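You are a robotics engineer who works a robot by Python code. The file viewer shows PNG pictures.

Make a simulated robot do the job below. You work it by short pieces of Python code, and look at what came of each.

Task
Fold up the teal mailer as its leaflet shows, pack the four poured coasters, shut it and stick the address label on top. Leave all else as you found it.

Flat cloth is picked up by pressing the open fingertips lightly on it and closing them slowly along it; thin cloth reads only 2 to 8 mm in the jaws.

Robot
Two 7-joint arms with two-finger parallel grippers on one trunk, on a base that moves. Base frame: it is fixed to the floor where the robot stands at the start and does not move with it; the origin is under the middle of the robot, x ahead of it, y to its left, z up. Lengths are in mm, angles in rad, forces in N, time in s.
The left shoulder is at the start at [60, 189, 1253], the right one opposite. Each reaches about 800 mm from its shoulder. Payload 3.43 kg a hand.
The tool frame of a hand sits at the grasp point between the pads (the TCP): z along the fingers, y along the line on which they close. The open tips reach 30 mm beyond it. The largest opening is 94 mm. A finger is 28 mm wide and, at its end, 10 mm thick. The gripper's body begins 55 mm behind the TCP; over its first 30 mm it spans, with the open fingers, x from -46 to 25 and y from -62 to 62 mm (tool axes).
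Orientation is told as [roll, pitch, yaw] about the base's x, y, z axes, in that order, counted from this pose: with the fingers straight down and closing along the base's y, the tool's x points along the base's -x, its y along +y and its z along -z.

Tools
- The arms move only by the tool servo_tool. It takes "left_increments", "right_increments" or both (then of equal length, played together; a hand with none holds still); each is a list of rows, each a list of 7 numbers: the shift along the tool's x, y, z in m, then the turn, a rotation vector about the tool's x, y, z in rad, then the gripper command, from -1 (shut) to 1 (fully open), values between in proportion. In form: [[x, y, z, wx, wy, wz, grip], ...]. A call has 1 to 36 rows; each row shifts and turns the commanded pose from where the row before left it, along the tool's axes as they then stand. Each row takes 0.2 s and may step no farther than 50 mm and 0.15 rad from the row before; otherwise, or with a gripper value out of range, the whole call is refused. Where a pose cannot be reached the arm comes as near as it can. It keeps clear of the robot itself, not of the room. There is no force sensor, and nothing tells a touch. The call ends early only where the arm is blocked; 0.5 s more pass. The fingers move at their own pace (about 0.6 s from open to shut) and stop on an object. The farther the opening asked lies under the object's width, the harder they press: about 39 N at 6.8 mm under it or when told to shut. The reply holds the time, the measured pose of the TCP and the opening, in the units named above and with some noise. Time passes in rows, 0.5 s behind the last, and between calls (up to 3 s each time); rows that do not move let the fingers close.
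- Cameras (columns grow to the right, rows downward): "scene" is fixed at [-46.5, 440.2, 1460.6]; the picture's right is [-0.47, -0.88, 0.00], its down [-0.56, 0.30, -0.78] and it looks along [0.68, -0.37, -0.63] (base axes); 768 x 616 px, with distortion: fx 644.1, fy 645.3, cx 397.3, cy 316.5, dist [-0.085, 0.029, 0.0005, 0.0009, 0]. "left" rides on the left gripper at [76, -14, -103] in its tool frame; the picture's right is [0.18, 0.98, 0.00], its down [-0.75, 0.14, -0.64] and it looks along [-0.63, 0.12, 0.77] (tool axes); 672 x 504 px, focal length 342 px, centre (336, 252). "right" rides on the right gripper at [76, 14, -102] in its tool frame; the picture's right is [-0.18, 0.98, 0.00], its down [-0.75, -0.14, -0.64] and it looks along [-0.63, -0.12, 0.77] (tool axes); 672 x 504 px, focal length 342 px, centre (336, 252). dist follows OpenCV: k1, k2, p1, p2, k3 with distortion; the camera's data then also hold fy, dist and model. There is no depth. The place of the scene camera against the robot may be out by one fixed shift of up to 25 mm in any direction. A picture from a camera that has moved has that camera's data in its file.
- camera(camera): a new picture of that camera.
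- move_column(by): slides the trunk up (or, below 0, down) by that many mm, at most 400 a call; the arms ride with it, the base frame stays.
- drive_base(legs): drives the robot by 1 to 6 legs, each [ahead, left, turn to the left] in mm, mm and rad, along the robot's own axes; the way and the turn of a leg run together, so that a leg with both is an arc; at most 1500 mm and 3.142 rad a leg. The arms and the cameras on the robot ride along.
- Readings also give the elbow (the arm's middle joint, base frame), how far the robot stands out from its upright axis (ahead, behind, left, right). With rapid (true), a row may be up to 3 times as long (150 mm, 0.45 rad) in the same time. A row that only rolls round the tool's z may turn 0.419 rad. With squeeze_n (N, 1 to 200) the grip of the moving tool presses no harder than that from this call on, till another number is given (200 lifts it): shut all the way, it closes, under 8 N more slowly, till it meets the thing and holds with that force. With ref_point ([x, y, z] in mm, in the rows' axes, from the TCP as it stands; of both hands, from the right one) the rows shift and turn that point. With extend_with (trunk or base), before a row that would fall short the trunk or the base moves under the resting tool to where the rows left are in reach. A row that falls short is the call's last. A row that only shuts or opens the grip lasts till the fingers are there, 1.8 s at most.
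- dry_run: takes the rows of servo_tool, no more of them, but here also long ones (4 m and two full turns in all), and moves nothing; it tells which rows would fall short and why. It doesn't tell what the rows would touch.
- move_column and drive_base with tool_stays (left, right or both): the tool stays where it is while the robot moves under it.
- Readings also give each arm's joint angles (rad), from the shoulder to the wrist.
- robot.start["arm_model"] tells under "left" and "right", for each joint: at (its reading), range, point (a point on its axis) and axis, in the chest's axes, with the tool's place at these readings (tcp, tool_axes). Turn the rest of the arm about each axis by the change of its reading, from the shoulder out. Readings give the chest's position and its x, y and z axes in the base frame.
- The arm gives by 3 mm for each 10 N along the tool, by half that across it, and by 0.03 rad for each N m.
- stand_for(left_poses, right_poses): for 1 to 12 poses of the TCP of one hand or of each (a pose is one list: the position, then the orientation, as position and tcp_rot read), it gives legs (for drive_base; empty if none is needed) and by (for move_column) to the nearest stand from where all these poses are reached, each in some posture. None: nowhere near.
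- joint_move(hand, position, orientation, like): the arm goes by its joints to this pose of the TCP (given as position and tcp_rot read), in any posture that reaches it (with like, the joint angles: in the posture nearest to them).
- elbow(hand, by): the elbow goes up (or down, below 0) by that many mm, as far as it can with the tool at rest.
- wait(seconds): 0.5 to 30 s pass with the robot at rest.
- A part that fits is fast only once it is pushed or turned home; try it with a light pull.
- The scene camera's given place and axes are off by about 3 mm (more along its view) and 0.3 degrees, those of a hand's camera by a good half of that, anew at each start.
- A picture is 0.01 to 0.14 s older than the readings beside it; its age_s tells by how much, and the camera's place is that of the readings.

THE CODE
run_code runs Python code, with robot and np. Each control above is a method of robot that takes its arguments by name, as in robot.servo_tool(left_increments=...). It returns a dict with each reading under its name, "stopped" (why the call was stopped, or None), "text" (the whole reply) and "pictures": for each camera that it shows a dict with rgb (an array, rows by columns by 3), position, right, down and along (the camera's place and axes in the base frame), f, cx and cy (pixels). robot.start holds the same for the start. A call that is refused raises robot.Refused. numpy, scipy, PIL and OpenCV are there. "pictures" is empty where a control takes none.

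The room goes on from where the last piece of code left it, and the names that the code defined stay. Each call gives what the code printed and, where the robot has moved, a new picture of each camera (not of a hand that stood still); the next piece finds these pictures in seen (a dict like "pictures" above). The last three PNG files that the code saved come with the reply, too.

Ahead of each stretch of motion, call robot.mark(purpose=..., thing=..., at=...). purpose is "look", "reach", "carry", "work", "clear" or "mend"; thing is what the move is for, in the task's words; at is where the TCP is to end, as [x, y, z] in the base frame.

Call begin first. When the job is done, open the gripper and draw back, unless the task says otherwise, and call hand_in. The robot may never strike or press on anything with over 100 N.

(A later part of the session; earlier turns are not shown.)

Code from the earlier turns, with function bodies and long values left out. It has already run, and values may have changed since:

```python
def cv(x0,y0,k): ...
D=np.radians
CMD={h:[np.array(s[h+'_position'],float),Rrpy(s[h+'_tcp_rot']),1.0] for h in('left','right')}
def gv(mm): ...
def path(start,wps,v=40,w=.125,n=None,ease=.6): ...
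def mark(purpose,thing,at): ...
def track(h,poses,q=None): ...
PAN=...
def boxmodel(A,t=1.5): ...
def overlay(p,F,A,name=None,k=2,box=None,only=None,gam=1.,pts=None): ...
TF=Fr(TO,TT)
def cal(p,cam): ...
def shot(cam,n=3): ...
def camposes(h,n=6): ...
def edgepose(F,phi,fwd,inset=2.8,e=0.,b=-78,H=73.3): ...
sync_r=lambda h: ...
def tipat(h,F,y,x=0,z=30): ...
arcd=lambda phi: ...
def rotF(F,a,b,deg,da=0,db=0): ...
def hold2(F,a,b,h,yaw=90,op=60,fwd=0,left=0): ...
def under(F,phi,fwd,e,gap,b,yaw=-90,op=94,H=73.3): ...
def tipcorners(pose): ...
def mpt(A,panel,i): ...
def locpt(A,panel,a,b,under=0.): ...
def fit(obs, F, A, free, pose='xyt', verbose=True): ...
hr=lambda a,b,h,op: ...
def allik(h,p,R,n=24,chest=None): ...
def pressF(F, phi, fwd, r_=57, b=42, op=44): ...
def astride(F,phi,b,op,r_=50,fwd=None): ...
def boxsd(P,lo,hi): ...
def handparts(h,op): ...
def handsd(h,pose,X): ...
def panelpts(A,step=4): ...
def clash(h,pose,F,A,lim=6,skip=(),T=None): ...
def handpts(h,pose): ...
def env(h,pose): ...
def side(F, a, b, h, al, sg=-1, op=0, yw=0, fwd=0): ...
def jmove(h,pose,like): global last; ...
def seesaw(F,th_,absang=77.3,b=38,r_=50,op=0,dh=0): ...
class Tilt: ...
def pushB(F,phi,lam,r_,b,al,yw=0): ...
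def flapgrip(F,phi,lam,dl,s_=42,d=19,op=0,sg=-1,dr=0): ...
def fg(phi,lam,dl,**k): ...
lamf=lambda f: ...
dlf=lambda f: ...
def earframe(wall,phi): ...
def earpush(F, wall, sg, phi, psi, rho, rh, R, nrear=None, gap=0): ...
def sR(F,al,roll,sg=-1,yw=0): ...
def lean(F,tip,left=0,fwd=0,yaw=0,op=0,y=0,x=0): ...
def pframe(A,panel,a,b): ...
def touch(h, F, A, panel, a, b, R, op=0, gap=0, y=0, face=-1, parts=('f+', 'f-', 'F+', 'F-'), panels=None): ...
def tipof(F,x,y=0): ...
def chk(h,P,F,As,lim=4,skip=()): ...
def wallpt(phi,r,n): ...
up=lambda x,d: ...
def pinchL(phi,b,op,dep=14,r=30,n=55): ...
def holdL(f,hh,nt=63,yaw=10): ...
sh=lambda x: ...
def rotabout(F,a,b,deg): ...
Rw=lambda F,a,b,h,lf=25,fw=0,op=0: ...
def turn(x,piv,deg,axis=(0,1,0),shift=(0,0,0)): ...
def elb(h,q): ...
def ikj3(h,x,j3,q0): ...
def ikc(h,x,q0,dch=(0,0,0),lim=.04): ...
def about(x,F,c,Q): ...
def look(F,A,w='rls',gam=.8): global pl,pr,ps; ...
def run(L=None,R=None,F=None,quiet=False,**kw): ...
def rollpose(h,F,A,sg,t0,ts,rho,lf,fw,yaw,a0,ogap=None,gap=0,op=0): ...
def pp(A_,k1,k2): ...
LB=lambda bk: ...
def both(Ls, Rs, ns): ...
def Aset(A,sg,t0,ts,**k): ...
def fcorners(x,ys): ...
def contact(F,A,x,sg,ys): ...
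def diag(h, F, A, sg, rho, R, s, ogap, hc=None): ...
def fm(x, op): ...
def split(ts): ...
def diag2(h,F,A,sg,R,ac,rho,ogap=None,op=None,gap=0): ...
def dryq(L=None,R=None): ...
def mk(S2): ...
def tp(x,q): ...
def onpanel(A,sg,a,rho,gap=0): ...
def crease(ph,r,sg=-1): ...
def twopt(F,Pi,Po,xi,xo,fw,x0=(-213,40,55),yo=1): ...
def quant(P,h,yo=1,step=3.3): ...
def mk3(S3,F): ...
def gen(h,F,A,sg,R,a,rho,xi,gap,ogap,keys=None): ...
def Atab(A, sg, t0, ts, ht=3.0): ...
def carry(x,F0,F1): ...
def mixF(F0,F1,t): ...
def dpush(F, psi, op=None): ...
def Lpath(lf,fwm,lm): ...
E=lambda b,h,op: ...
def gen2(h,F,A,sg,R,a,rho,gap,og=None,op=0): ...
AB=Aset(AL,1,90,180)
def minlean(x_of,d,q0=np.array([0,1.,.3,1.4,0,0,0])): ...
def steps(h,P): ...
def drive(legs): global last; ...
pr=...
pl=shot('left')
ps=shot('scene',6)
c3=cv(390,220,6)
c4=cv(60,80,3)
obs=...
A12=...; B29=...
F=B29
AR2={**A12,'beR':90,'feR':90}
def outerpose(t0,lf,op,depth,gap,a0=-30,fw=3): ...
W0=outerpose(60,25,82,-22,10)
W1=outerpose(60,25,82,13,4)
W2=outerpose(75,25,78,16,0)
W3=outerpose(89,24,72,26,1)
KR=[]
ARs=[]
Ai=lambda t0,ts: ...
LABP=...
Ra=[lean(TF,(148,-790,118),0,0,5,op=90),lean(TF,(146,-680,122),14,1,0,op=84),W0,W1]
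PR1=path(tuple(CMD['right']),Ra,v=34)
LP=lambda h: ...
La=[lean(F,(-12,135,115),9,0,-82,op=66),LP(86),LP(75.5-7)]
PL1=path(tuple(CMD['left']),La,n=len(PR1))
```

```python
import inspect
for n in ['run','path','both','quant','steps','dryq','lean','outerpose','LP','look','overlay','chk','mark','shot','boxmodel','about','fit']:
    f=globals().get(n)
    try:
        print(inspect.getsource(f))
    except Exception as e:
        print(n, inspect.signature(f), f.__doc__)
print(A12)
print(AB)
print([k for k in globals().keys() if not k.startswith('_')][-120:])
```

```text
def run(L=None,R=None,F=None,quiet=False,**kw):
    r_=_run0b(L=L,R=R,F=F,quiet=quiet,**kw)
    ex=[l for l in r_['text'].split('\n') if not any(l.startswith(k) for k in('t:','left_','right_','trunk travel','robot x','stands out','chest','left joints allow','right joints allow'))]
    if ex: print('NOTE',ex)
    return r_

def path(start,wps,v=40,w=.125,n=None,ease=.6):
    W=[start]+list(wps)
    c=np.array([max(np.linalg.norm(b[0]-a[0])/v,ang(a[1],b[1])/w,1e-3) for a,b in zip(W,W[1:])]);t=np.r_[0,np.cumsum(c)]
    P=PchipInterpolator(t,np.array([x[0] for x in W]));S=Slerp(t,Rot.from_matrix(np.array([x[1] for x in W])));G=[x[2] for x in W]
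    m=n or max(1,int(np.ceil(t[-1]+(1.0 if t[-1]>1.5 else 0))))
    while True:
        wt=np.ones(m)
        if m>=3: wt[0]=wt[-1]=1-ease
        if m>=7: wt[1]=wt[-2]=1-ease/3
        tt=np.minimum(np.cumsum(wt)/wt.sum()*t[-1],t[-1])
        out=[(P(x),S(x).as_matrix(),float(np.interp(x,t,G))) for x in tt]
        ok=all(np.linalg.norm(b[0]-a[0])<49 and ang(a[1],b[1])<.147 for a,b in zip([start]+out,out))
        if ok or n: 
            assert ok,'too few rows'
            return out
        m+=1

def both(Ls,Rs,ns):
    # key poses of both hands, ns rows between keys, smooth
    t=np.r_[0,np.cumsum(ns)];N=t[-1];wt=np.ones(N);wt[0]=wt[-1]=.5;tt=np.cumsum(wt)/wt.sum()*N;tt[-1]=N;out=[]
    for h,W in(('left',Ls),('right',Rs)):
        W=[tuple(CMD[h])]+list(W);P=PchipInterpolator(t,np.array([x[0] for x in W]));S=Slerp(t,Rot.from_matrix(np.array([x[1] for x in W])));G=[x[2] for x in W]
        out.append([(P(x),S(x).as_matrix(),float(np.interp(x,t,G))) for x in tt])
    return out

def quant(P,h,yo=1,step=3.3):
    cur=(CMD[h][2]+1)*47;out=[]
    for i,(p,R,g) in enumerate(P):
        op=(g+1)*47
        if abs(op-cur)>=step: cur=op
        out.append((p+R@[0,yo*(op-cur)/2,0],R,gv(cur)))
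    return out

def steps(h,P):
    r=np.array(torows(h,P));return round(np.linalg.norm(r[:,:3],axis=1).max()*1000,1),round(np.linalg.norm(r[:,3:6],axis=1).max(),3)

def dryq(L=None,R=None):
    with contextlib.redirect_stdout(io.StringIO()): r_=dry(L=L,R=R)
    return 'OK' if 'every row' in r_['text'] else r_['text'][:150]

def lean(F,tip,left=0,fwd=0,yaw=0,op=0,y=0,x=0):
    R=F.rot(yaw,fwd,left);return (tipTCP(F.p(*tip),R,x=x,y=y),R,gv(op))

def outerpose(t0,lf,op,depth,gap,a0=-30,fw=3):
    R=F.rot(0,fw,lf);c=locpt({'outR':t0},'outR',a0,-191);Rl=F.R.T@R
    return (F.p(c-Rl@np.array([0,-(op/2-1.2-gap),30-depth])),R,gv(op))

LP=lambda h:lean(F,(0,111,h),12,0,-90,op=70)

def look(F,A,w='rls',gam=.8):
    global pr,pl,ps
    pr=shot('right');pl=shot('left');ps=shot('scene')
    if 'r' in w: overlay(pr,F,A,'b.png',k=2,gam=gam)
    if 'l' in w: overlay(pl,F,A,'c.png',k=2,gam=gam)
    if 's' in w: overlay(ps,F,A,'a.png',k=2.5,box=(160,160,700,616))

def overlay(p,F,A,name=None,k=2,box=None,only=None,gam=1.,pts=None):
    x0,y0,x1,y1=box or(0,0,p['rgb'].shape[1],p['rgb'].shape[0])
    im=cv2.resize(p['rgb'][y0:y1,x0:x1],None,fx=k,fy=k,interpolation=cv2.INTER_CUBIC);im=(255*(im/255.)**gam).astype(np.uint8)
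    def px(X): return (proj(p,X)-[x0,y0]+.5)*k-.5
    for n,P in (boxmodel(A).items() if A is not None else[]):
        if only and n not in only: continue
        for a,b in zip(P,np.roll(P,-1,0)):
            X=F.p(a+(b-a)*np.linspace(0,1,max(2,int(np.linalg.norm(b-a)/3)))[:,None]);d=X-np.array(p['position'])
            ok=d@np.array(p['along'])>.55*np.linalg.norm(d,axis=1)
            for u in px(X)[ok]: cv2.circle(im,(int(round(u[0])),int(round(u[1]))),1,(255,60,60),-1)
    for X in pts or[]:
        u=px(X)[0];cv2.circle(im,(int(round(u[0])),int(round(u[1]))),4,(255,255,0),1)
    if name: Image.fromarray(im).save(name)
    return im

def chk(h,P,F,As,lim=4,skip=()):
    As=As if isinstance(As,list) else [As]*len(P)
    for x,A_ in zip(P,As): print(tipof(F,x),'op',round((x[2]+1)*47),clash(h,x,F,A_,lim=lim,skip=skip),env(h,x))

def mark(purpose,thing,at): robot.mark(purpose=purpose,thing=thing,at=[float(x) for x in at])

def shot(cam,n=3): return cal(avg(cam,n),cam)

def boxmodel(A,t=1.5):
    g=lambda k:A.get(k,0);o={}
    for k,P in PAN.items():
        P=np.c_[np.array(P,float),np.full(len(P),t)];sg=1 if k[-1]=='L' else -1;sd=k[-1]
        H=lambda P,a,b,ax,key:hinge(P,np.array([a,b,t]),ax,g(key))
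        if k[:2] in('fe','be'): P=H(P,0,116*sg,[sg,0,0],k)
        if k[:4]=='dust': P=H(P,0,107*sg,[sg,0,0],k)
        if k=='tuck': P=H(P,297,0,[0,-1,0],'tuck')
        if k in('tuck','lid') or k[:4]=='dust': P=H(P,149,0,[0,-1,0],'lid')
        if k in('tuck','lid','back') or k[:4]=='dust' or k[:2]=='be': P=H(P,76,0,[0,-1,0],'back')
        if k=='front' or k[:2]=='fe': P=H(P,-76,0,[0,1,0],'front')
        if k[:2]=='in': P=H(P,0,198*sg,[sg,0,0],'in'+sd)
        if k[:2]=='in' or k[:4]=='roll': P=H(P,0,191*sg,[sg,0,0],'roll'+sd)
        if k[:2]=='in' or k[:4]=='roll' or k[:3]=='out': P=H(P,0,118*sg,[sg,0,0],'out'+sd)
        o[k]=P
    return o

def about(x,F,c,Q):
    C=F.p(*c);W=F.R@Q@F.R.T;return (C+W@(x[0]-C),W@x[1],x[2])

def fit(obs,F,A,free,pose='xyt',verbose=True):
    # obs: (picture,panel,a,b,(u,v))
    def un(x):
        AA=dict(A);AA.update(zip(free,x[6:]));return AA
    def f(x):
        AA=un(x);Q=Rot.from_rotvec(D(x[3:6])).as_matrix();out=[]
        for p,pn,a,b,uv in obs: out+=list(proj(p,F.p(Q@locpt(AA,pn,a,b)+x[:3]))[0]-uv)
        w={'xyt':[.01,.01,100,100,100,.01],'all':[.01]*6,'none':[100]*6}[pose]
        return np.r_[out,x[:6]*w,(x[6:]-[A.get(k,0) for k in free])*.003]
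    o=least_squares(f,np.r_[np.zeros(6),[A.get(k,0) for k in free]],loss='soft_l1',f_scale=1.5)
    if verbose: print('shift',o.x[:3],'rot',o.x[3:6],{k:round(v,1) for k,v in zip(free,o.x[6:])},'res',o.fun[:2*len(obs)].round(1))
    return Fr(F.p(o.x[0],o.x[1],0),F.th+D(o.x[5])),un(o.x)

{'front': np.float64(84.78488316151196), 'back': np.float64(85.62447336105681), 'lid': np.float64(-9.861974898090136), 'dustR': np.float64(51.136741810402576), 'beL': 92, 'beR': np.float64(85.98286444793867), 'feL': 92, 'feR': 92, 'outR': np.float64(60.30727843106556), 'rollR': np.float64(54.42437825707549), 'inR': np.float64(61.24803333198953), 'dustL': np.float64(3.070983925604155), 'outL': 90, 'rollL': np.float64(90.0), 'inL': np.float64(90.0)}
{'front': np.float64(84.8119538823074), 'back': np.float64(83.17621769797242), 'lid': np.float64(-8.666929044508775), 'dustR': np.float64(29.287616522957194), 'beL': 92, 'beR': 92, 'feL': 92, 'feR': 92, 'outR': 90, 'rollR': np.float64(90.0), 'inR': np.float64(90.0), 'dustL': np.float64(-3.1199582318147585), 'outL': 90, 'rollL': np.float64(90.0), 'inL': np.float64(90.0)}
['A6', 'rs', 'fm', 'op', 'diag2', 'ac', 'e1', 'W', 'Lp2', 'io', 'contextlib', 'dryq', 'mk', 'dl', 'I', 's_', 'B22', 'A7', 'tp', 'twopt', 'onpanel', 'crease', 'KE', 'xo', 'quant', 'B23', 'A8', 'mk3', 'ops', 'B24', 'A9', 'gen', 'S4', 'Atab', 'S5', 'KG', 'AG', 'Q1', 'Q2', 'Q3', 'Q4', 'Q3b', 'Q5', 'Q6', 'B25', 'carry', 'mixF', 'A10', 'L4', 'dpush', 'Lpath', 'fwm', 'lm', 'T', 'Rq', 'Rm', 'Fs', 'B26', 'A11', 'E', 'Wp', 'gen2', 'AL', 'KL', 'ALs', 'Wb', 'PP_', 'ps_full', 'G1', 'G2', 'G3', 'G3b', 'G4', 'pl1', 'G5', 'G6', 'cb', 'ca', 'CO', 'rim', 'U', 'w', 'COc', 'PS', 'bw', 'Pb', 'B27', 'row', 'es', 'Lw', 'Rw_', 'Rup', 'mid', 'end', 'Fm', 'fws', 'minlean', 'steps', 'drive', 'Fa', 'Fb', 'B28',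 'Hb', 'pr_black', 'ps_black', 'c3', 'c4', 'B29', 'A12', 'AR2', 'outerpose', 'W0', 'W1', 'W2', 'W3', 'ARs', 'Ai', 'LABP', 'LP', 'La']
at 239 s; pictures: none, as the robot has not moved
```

```python
look(F,A12,'rls')
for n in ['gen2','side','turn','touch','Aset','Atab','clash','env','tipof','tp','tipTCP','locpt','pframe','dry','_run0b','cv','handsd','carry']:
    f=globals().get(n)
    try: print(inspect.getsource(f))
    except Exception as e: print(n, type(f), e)
print('PL1',len(PL1),[tipof(F,x) for x in PL1])
print('PR1',len(PR1),[tipof(F,x) for x in PR1])
for n in ['Ra','W0','W1','W2','W3']:
    x=globals()[n];print(n,tipof(F,x),(x[2]+1)*47)
print('KR',[(tipof(F,x),(x[2]+1)*47) for x in KR])
print(ARs)
```

```text
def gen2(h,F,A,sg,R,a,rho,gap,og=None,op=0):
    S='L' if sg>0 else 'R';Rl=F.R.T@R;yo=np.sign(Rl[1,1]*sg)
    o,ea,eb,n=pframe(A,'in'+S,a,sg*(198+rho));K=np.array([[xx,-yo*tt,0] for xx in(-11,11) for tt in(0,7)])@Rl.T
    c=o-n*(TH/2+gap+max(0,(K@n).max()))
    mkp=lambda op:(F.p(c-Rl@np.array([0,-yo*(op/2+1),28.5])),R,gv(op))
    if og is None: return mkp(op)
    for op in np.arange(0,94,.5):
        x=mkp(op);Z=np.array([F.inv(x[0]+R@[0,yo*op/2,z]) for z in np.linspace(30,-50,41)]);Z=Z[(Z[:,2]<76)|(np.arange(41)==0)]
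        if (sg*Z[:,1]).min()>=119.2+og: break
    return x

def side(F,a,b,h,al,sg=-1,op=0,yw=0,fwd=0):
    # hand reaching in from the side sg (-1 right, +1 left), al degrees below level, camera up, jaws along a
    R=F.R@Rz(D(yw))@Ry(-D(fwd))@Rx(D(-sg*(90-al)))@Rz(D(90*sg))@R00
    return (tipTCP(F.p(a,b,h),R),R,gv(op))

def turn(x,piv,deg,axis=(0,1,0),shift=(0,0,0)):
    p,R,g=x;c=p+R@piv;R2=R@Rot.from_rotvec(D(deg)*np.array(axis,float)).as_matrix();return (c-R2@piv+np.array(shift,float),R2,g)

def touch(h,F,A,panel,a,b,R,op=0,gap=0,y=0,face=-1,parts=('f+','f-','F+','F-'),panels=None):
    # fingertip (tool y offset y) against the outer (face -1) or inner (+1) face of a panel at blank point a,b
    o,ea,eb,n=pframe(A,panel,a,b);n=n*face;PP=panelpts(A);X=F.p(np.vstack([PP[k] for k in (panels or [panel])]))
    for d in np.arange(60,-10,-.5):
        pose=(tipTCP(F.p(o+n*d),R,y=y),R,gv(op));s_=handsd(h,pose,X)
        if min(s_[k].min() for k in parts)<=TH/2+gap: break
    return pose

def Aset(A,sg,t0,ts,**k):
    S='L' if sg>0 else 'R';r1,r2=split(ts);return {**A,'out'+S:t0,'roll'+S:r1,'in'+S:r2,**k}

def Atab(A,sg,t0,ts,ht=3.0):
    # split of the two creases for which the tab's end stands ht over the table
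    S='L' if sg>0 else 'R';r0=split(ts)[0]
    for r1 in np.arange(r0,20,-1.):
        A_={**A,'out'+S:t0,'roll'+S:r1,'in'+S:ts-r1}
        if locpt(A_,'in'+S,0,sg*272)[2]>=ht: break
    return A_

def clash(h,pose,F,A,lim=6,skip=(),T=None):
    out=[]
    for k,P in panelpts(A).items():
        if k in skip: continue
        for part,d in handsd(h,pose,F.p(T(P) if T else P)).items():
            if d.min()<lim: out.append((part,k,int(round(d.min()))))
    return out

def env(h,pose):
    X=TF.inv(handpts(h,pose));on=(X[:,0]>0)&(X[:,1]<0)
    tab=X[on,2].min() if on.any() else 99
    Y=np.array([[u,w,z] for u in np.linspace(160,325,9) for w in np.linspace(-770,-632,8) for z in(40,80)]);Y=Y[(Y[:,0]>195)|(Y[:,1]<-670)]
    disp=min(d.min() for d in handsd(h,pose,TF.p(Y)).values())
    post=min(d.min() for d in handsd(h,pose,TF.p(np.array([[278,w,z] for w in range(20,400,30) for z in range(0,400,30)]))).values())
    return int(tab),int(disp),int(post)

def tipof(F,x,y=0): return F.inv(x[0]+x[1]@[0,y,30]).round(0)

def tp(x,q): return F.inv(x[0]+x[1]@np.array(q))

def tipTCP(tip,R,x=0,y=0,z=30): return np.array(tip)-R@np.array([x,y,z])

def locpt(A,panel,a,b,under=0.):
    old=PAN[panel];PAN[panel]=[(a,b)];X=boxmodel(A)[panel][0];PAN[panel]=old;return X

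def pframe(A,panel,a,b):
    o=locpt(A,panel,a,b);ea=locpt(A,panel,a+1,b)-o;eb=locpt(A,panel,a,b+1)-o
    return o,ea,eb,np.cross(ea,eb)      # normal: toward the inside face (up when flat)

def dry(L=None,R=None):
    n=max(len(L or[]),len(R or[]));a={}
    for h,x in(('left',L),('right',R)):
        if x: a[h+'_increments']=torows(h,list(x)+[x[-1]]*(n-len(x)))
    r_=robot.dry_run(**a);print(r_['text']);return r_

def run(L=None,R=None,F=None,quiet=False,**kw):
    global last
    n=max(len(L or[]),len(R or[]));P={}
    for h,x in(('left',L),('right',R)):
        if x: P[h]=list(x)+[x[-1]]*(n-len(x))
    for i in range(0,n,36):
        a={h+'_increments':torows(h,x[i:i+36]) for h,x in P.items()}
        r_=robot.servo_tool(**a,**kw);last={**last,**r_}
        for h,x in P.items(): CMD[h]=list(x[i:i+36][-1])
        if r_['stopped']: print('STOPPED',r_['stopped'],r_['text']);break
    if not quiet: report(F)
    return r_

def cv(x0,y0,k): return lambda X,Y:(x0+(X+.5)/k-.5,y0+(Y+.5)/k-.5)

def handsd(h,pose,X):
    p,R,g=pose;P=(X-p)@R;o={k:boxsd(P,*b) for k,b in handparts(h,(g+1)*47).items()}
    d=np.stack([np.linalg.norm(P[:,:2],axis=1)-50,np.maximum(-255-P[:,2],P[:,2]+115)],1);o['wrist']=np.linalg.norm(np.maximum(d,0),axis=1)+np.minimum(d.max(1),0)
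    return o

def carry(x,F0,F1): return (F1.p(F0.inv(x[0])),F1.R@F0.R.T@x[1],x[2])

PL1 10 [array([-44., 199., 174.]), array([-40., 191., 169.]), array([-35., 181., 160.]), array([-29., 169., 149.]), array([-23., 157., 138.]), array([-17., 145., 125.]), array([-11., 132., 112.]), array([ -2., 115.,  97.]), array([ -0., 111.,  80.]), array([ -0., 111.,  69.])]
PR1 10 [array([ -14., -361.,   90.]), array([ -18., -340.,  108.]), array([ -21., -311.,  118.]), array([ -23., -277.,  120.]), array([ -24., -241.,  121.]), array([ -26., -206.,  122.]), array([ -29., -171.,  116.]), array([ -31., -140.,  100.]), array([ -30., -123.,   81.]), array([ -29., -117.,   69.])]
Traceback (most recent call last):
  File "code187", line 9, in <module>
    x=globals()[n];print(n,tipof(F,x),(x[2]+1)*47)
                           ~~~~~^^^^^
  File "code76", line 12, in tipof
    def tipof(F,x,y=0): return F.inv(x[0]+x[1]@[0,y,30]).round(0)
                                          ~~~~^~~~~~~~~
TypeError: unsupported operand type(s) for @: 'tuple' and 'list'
at 239 s; pictures: b.png, c.png, a.png
```

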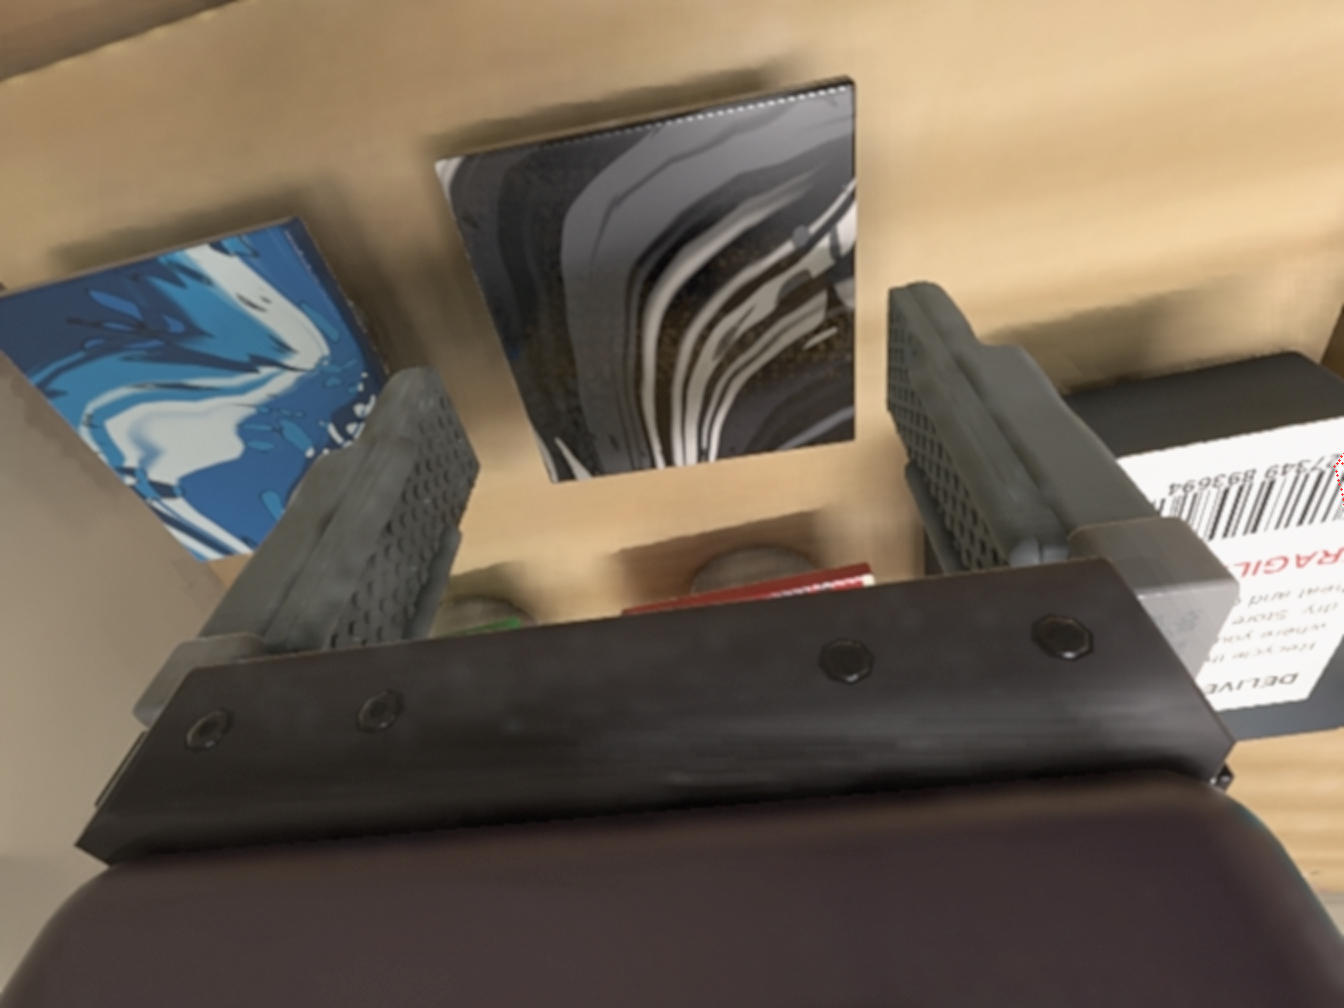

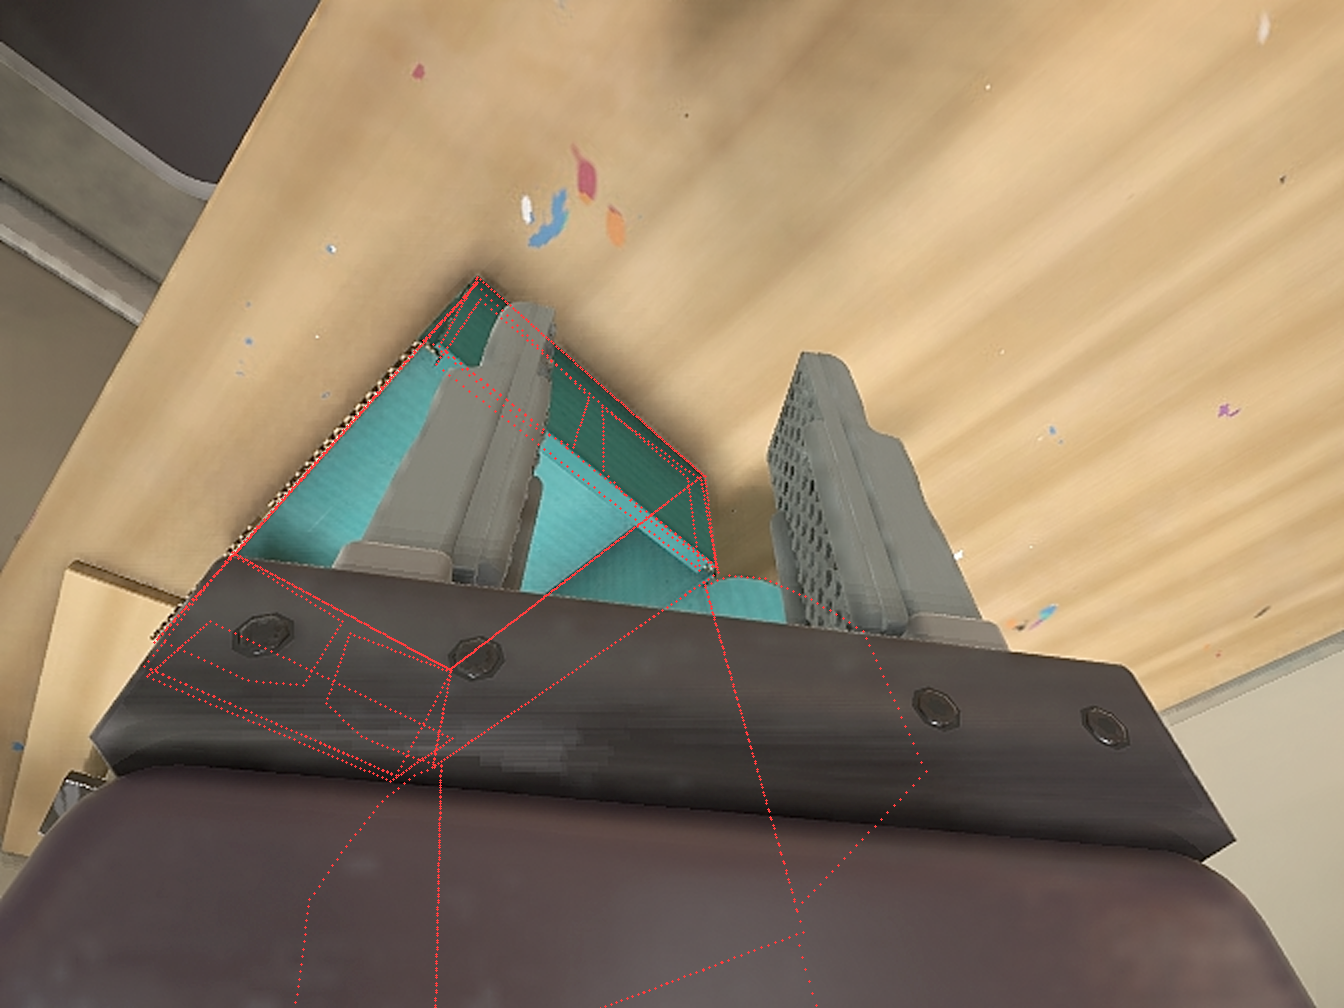

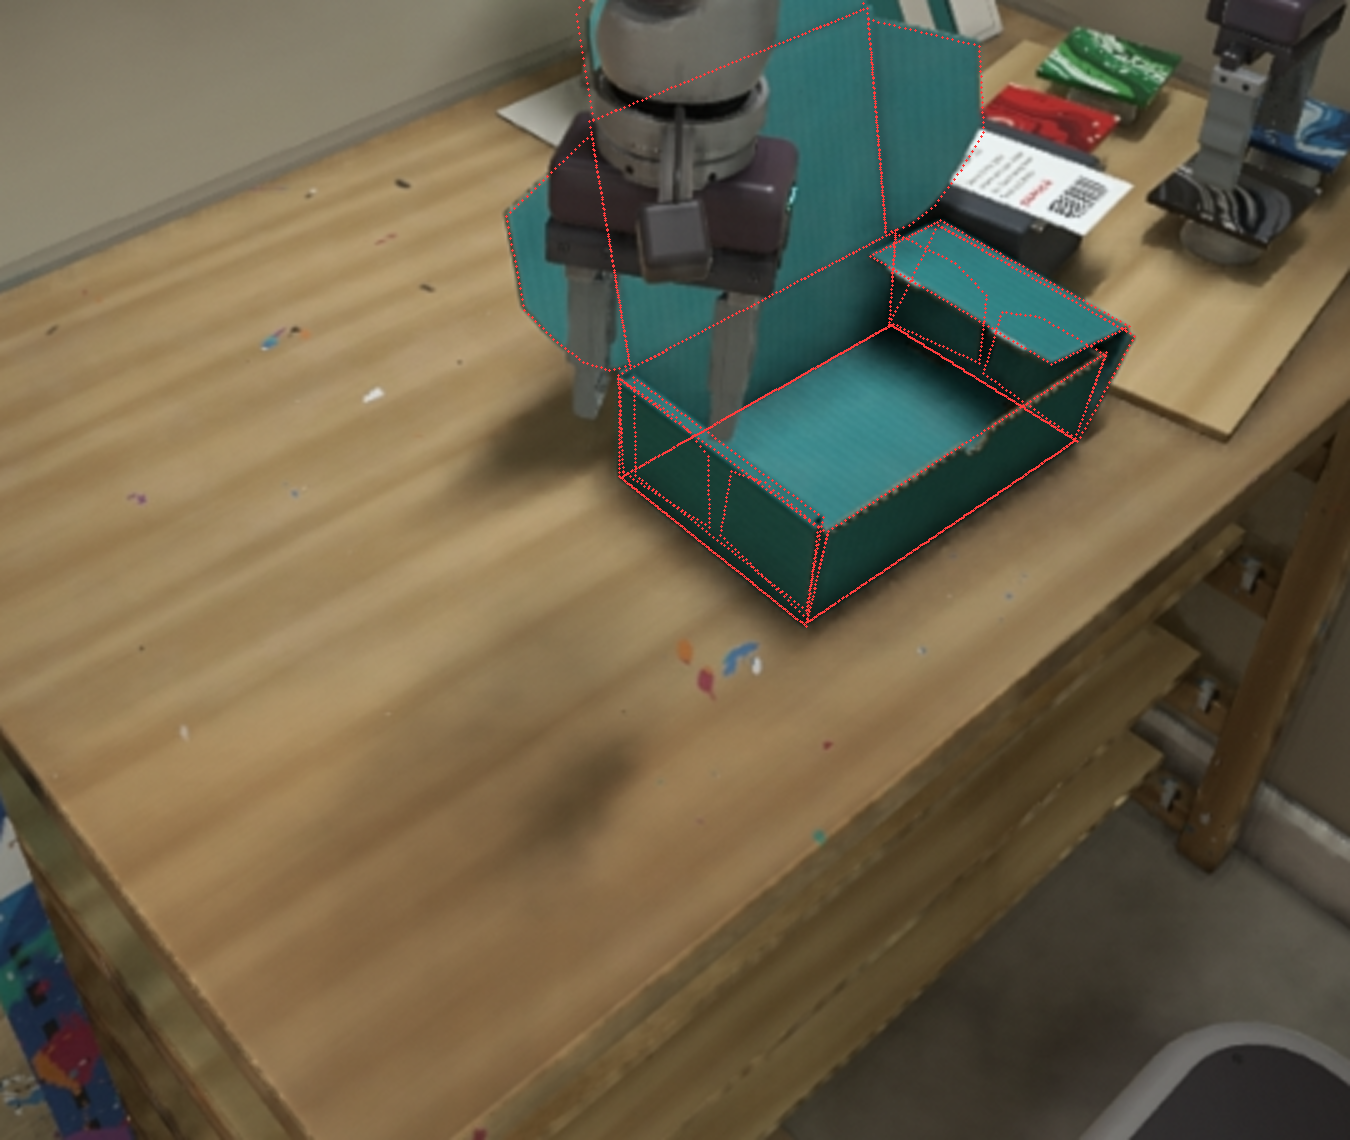

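```python
def desc(x):
    Rl=F.R.T@x[1];z=Rl[:,2]
    return tuple(tipof(F,x)),'op',round((x[2]+1)*47,1),'zdir',z.round(2),'left',round(np.degrees(np.arcsin(z[1])),1),'fwd',round(np.degrees(np.arcsin(z[0])),1),'xdir',Rl[:,0].round(2)
print('Ra',type(Ra),len(Ra))
for x in Ra: print(desc(x))
for n in ['W0','W1','W2','W3']:
    x=globals()[n];print(n,desc(x))
for x in KR: print('KR',desc(x))
print([{k:round(float(v),1) for k,v in A_.items() if k[-1]=='R'} for A_ in ARs])
print({k:np.array(v).tolist() for k,v in PAN.items()})
```

```text
Ra <class 'list'> 4
((np.float64(-21.0), np.float64(-314.0), np.float64(118.0)), 'op', 90.0, 'zdir', array([ 0.,  0., -1.]), 'left', np.float64(0.0), 'fwd', np.float64(0.0), 'xdir', array([-1. , -0.1,  0. ]))
((np.float64(-26.0), np.float64(-204.0), np.float64(122.0)), 'op', 84.0, 'zdir', array([ 0. ,  0.2, -1. ]), 'left', np.float64(14.0), 'fwd', np.float64(0.7), 'xdir', array([-1., -0., -0.]))
((np.float64(-31.0), np.float64(-137.0), np.float64(98.0)), 'op', 82.0, 'zdir', array([ 0.1,  0.4, -0.9]), 'left', np.float64(25.0), 'fwd', np.float64(3.0), 'xdir', array([-1. ,  0. , -0.1]))
((np.float64(-29.0), np.float64(-117.0), np.float64(69.0)), 'op', 82.0, 'zdir', array([ 0.1,  0.4, -0.9]), 'left', np.float64(25.0), 'fwd', np.float64(3.0), 'xdir', array([-1. ,  0. , -0.1]))
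W0 ((np.float64(-31.0), np.float64(-137.0), np.float64(98.0)), 'op', 82.0, 'zdir', array([ 0.1,  0.4, -0.9]), 'left', np.float64(25.0), 'fwd', np.float64(3.0), 'xdir', array([-1. ,  0. , -0.1]))
W1 ((np.float64(-29.0), np.float64(-117.0), np.float64(69.0)), 'op', 82.0, 'zdir', array([ 0.1,  0.4, -0.9]), 'left', np.float64(25.0), 'fwd', np.float64(3.0), 'xdir', array([-1. ,  0. , -0.1]))
W2 ((np.float64(-29.0), np.float64(-96.0), np.float64(74.0)), 'op', 78.0, 'zdir', array([ 0.1,  0.4, -0.9]), 'left', np.float64(25.0), 'fwd', np.float64(3.0), 'xdir', array([-1. ,  0. , -0.1]))
W3 ((np.float64(-29.0), np.float64(-78.0), np.float64(65.0)), 'op', 72.0, 'zdir', array([ 0.1,  0.4, -0.9]), 'left', np.float64(24.0), 'fwd', np.float64(3.0), 'xdir', array([-1. ,  0. , -0.1]))
KR ((np.float64(-30.0), np.float64(-93.0), np.float64(39.0)), 'op', 55.0, 'zdir', array([ 0.1,  0.3, -1. ]), 'left', np.float64(15.0), 'fwd', np.float64(4.0), 'xdir', array([-1. ,  0. , -0.1]))
KR ((np.float64(-30.0), np.float64(-99.0), np.float64(32.0)), 'op', 43.0, 'zdir', array([ 0.1,  0.1, -1. ]), 'left', np.float64(4.0), 'fwd', np.float64(5.0), 'xdir', array([-1. ,  0. , -0.1]))
KR ((np.float64(-30.0), np.float64(-107.0), np.float64(29.0)), 'op', 38.5, 'zdir', array([ 0.1, -0.1, -1. ]), 'left', np.float64(-6.0), 'fwd', np.float64(5.0), 'xdir', array([-1. , -0. , -0.1]))
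[{'dustR': 51.1, 'beR': 90.0, 'feR': 90.0, 'outR': 90.0, 'rollR': 88.4, 'inR': 33.6}, {'dustR': 51.1, 'beR': 90.0, 'feR': 90.0, 'outR': 90.0, 'rollR': 92.0, 'inR': 48.0}, {'dustR': 51.1, 'beR': 90.0, 'feR': 90.0, 'outR': 90.0, 'rollR': 91.3, 'inR': 61.7}]
{'floor': [[-76, 118], [76, 118], [76, -118], [-76, -118]], 'front': [[-149.5, 116.0], [-76.0, 116.0], [-76.0, -116.0], [-149.5, -116.0]], 'back': [[76, 116], [149, 116], [149, -116], [76, -116]], 'lid': [[149, 107], [297, 107], [297, -107], [149, -107]], 'tuck': [[297, 104], [354, 104], [366, 92], [366, -92], [354, -104], [297, -104]], 'feL': [[-79, 116], [-80, 188], [-131, 188], [-144, 163], [-147, 116]], 'beL': [[79, 116], [80, 188], [131, 188], [144, 163], [147, 116]], 'outL': [[-77.5, 118.0], [-77.5, 191.0], [77.5, 191.0], [77.5, 118.0]], 'rollL': [[-74, 191], [-74, 198], [74, 198], [74, 191]], 'inL': [[-74.0, 198.0], [-70.5, 269.5], [70.5, 269.5], [74.0, 198.0]], 'dustL': [[151, 107], [155, 122], [168, 139], [190, 156], [214, 171], [268, 171], [290, 107]], 'feR': [[-79, -116], [-80, -188], [-131, -188], [-144, -163], [-147, -116]], 'beR': [[79, -116], [80, -188], [131, -188], [144, -163], [147, -116]], 'outR': [[-77.5, -118.0], [-77.5, -191.0], [77.5, -191.0], [77.5, -118.0]], 'rollR': [[-74, -191], [-74, -198], [74, -198], [74, -191]], 'inR': [[-74.0, -198.0], [-70.5, -269.5], [70.5, -269.5], [74.0, -198.0]], 'dustR': [[151, -107], [155, -122], [168, -139], [190, -156], [214, -171], [268, -171], [290, -107]]}
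at 239 s; pictures: none, as the robot has not moved
```

```python
def otip(t0,r,lf,op,gap=0,a0=-30,fw=3):
    R=F.rot(0,fw,lf);Rl=F.R.T@R
    c=np.array([a0,-118-r*np.cos(D(t0))-(1.2+gap)*np.sin(D(t0)),1.5+r*np.sin(D(t0))-(1.2+gap)*np.cos(D(t0))])
    return (F.p(c-Rl@np.array([0,-(op/2),29])),R,gv(op))
W2=otip(73,56,25,78,0.5);W3=otip(89,52,22,70,0.3)
for x,t0 in((W1,60.3),(W2,73),(W3,89)):
    A_={**A12,'outR':t0,'rollR':np.interp(t0,[60,90],[54.4,86]),'inR':np.interp(t0,[60,90],[61.2,31])}
    print(desc(x)[:3],clash('right',x,F,A_,lim=6),env('right',x))
# left: keep first 8 rows, slower end
PLa=path(tuple(CMD['left']),[lean(F,(-15,140,120),8,0,-80,op=66),LP(88),LP(76)],n=10)+[LP(72),LP(69)]
PRa=list(PR1)+[PR1[-1]]*0
PRa=path(tuple(CMD['right']),Ra,n=12)
PLa=quant(PLa,'left',0);PRa=quant(PRa,'right',0)
print(steps('left',PLa),steps('right',PRa))
chk('left',PLa,F,A12,lim=8);chk('right',PRa,F,A12,lim=8)
print(dryq(L=PLa,R=PRa))
print([int(min(d.min() for d in handsd('right',x,TF.p(np.array(LABP))).values())) if np.array(LABP).shape[-1]==3 else None for x in PRa], np.array(LABP)[:2])
```

```text
((np.float64(-29.0), np.float64(-117.0), np.float64(69.0)), 'op', 82.0) [('f-', 'outR', 5), ('f-', 'rollR', 5)] (46, 11, 579)
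((np.float64(-30.0), np.float64(-100.0), np.float64(70.0)), 'op', 78.0) [('f-', 'outR', 2), ('f-', 'rollR', 4)] (48, 28, 565)
((np.float64(-30.0), np.float64(-88.0), np.float64(66.0)), 'op', 70.0) [('f-', 'feR', 5), ('f-', 'outR', 1)] (48, 44, 555)
(np.float64(23.2), np.float64(0.083)) (np.float64(28.0), np.float64(0.078))
[-44. 199. 174.] op 50 [] (171, 347, 268)
[-40. 191. 167.] op 53 [] (165, 339, 276)
[-35. 181. 158.] op 53 [] (155, 324, 284)
[-30. 169. 148.] op 59 [] (145, 308, 285)
[-24. 158. 137.] op 59 [] (134, 292, 287)
[-18. 146. 126.] op 65 [] (122, 276, 292)
[-11. 132. 114.] op 65 [] (110, 256, 301)
[ -3. 116. 101.] op 69 [] (97, 231, 314)
[ -0. 111.  87.] op 69 [] (83, 218, 320)
[ -0. 111.  76.] op 69 [('f-', 'feL', 3), ('f+', 'beL', 4), ('f+', 'outL', 3), ('f-', 'outL', 3), ('f+', 'rollL', 2), ('f-', 'rollL', 2), ('f+', 'inL', 2), ('f-', 'inL', 2)] (73, 214, 320)
[ -0. 111.  72.] op 69 [('f-', 'feL', 0), ('f+', 'beL', 0), ('f+', 'outL', -1), ('f-', 'outL', -1), ('f+', 'rollL', -2), ('f-', 'rollL', -2), ('f+', 'inL', -2), ('f-', 'inL', -2)] (69, 213, 320)
[ -0. 111.  69.] op 69 [('f-', 'feL', -3), ('f+', 'beL', -3), ('f+', 'outL', -4), ('f-', 'outL', -4), ('f+', 'rollL', -5), ('f-', 'rollL', -5), ('f+', 'inL', -3), ('f-', 'inL', -3)] (66, 212, 320)
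[ -13. -363.   88.] op 94 [] (88, 13, 799)
[ -17. -346.  103.] op 94 [] (103, 23, 782)
[ -20. -323.  116.] op 91 [] (116, 36, 762)
[ -22. -298.  119.] op 91 [] (116, 40, 741)
[ -24. -270.  120.] op 91 [] (114, 41, 718)
[ -24. -241.  121.] op 86 [] (112, 32, 694)
[ -25. -212.  122.] op 86 [] (109, 31, 667)
[ -28. -184.  120.] op 86 [] (103, 24, 641)
[ -31. -157.  110.] op 83 [] (90, 14, 617)
[ -31. -134.   96.] op 83 [] (73, 11, 596)
[ -30. -122.   79.] op 83 [('f-', 'outR', 6), ('f-', 'rollR', 6)] (56, 10, 584)
[ -29. -117.   69.] op 83 [('f-', 'outR', 5), ('f-', 'rollR', 5)] (46, 11, 578)
OK
[806, 788, 769, 759, 752, 746, 742, 743, 753, 766, 770, 774] [[ 555.3 -244.   879.6]
 [ 563.9 -262.2  879.6]]
at 239 s; pictures: scene
```

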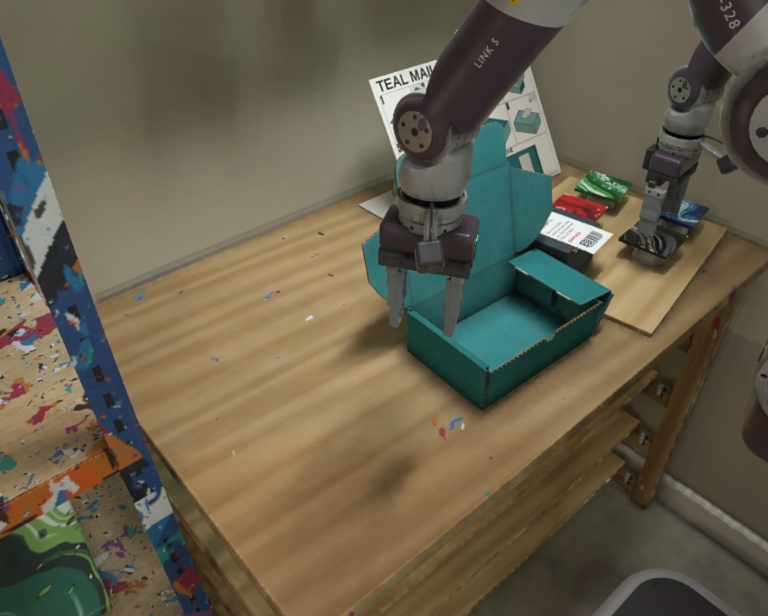

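```python
labd=lambda h,x:int(min(d.min() for d in handsd(h,x,np.array(LABP)).values()))
print([labd('right',x) for x in PRa])
assert min(labd('right',x) for x in PRa)>=6
mark('mend','right side wall of the teal mailer',PRa[-1][0])
run(L=PLa,R=PRa,F=F)
look(F,A12,'rls')
```

```text
[36, 35, 44, 46, 48, 42, 37, 31, 19, 21, 20, 20]
left at [  0.2 103.4 103.9] err [ 0.2 -1.4  5.6] rot err mrad [-3.4  1.  -4.3] open 68.2 q [-0.09, 0.99, -0.11, 1.82, -0.43, 0.49, -1.13]
right at [ -29.8 -130.3   99. ] err [ 1.1 -1.   2.9] rot err mrad [ 7.2  3.3 -3.9] open 83.2 q [-0.17, 0.98, -0.11, 2.01, 1.31, 0.43, -1.04]
at 242 s; pictures: scene, right, left, b.png, c.png, a.png
```

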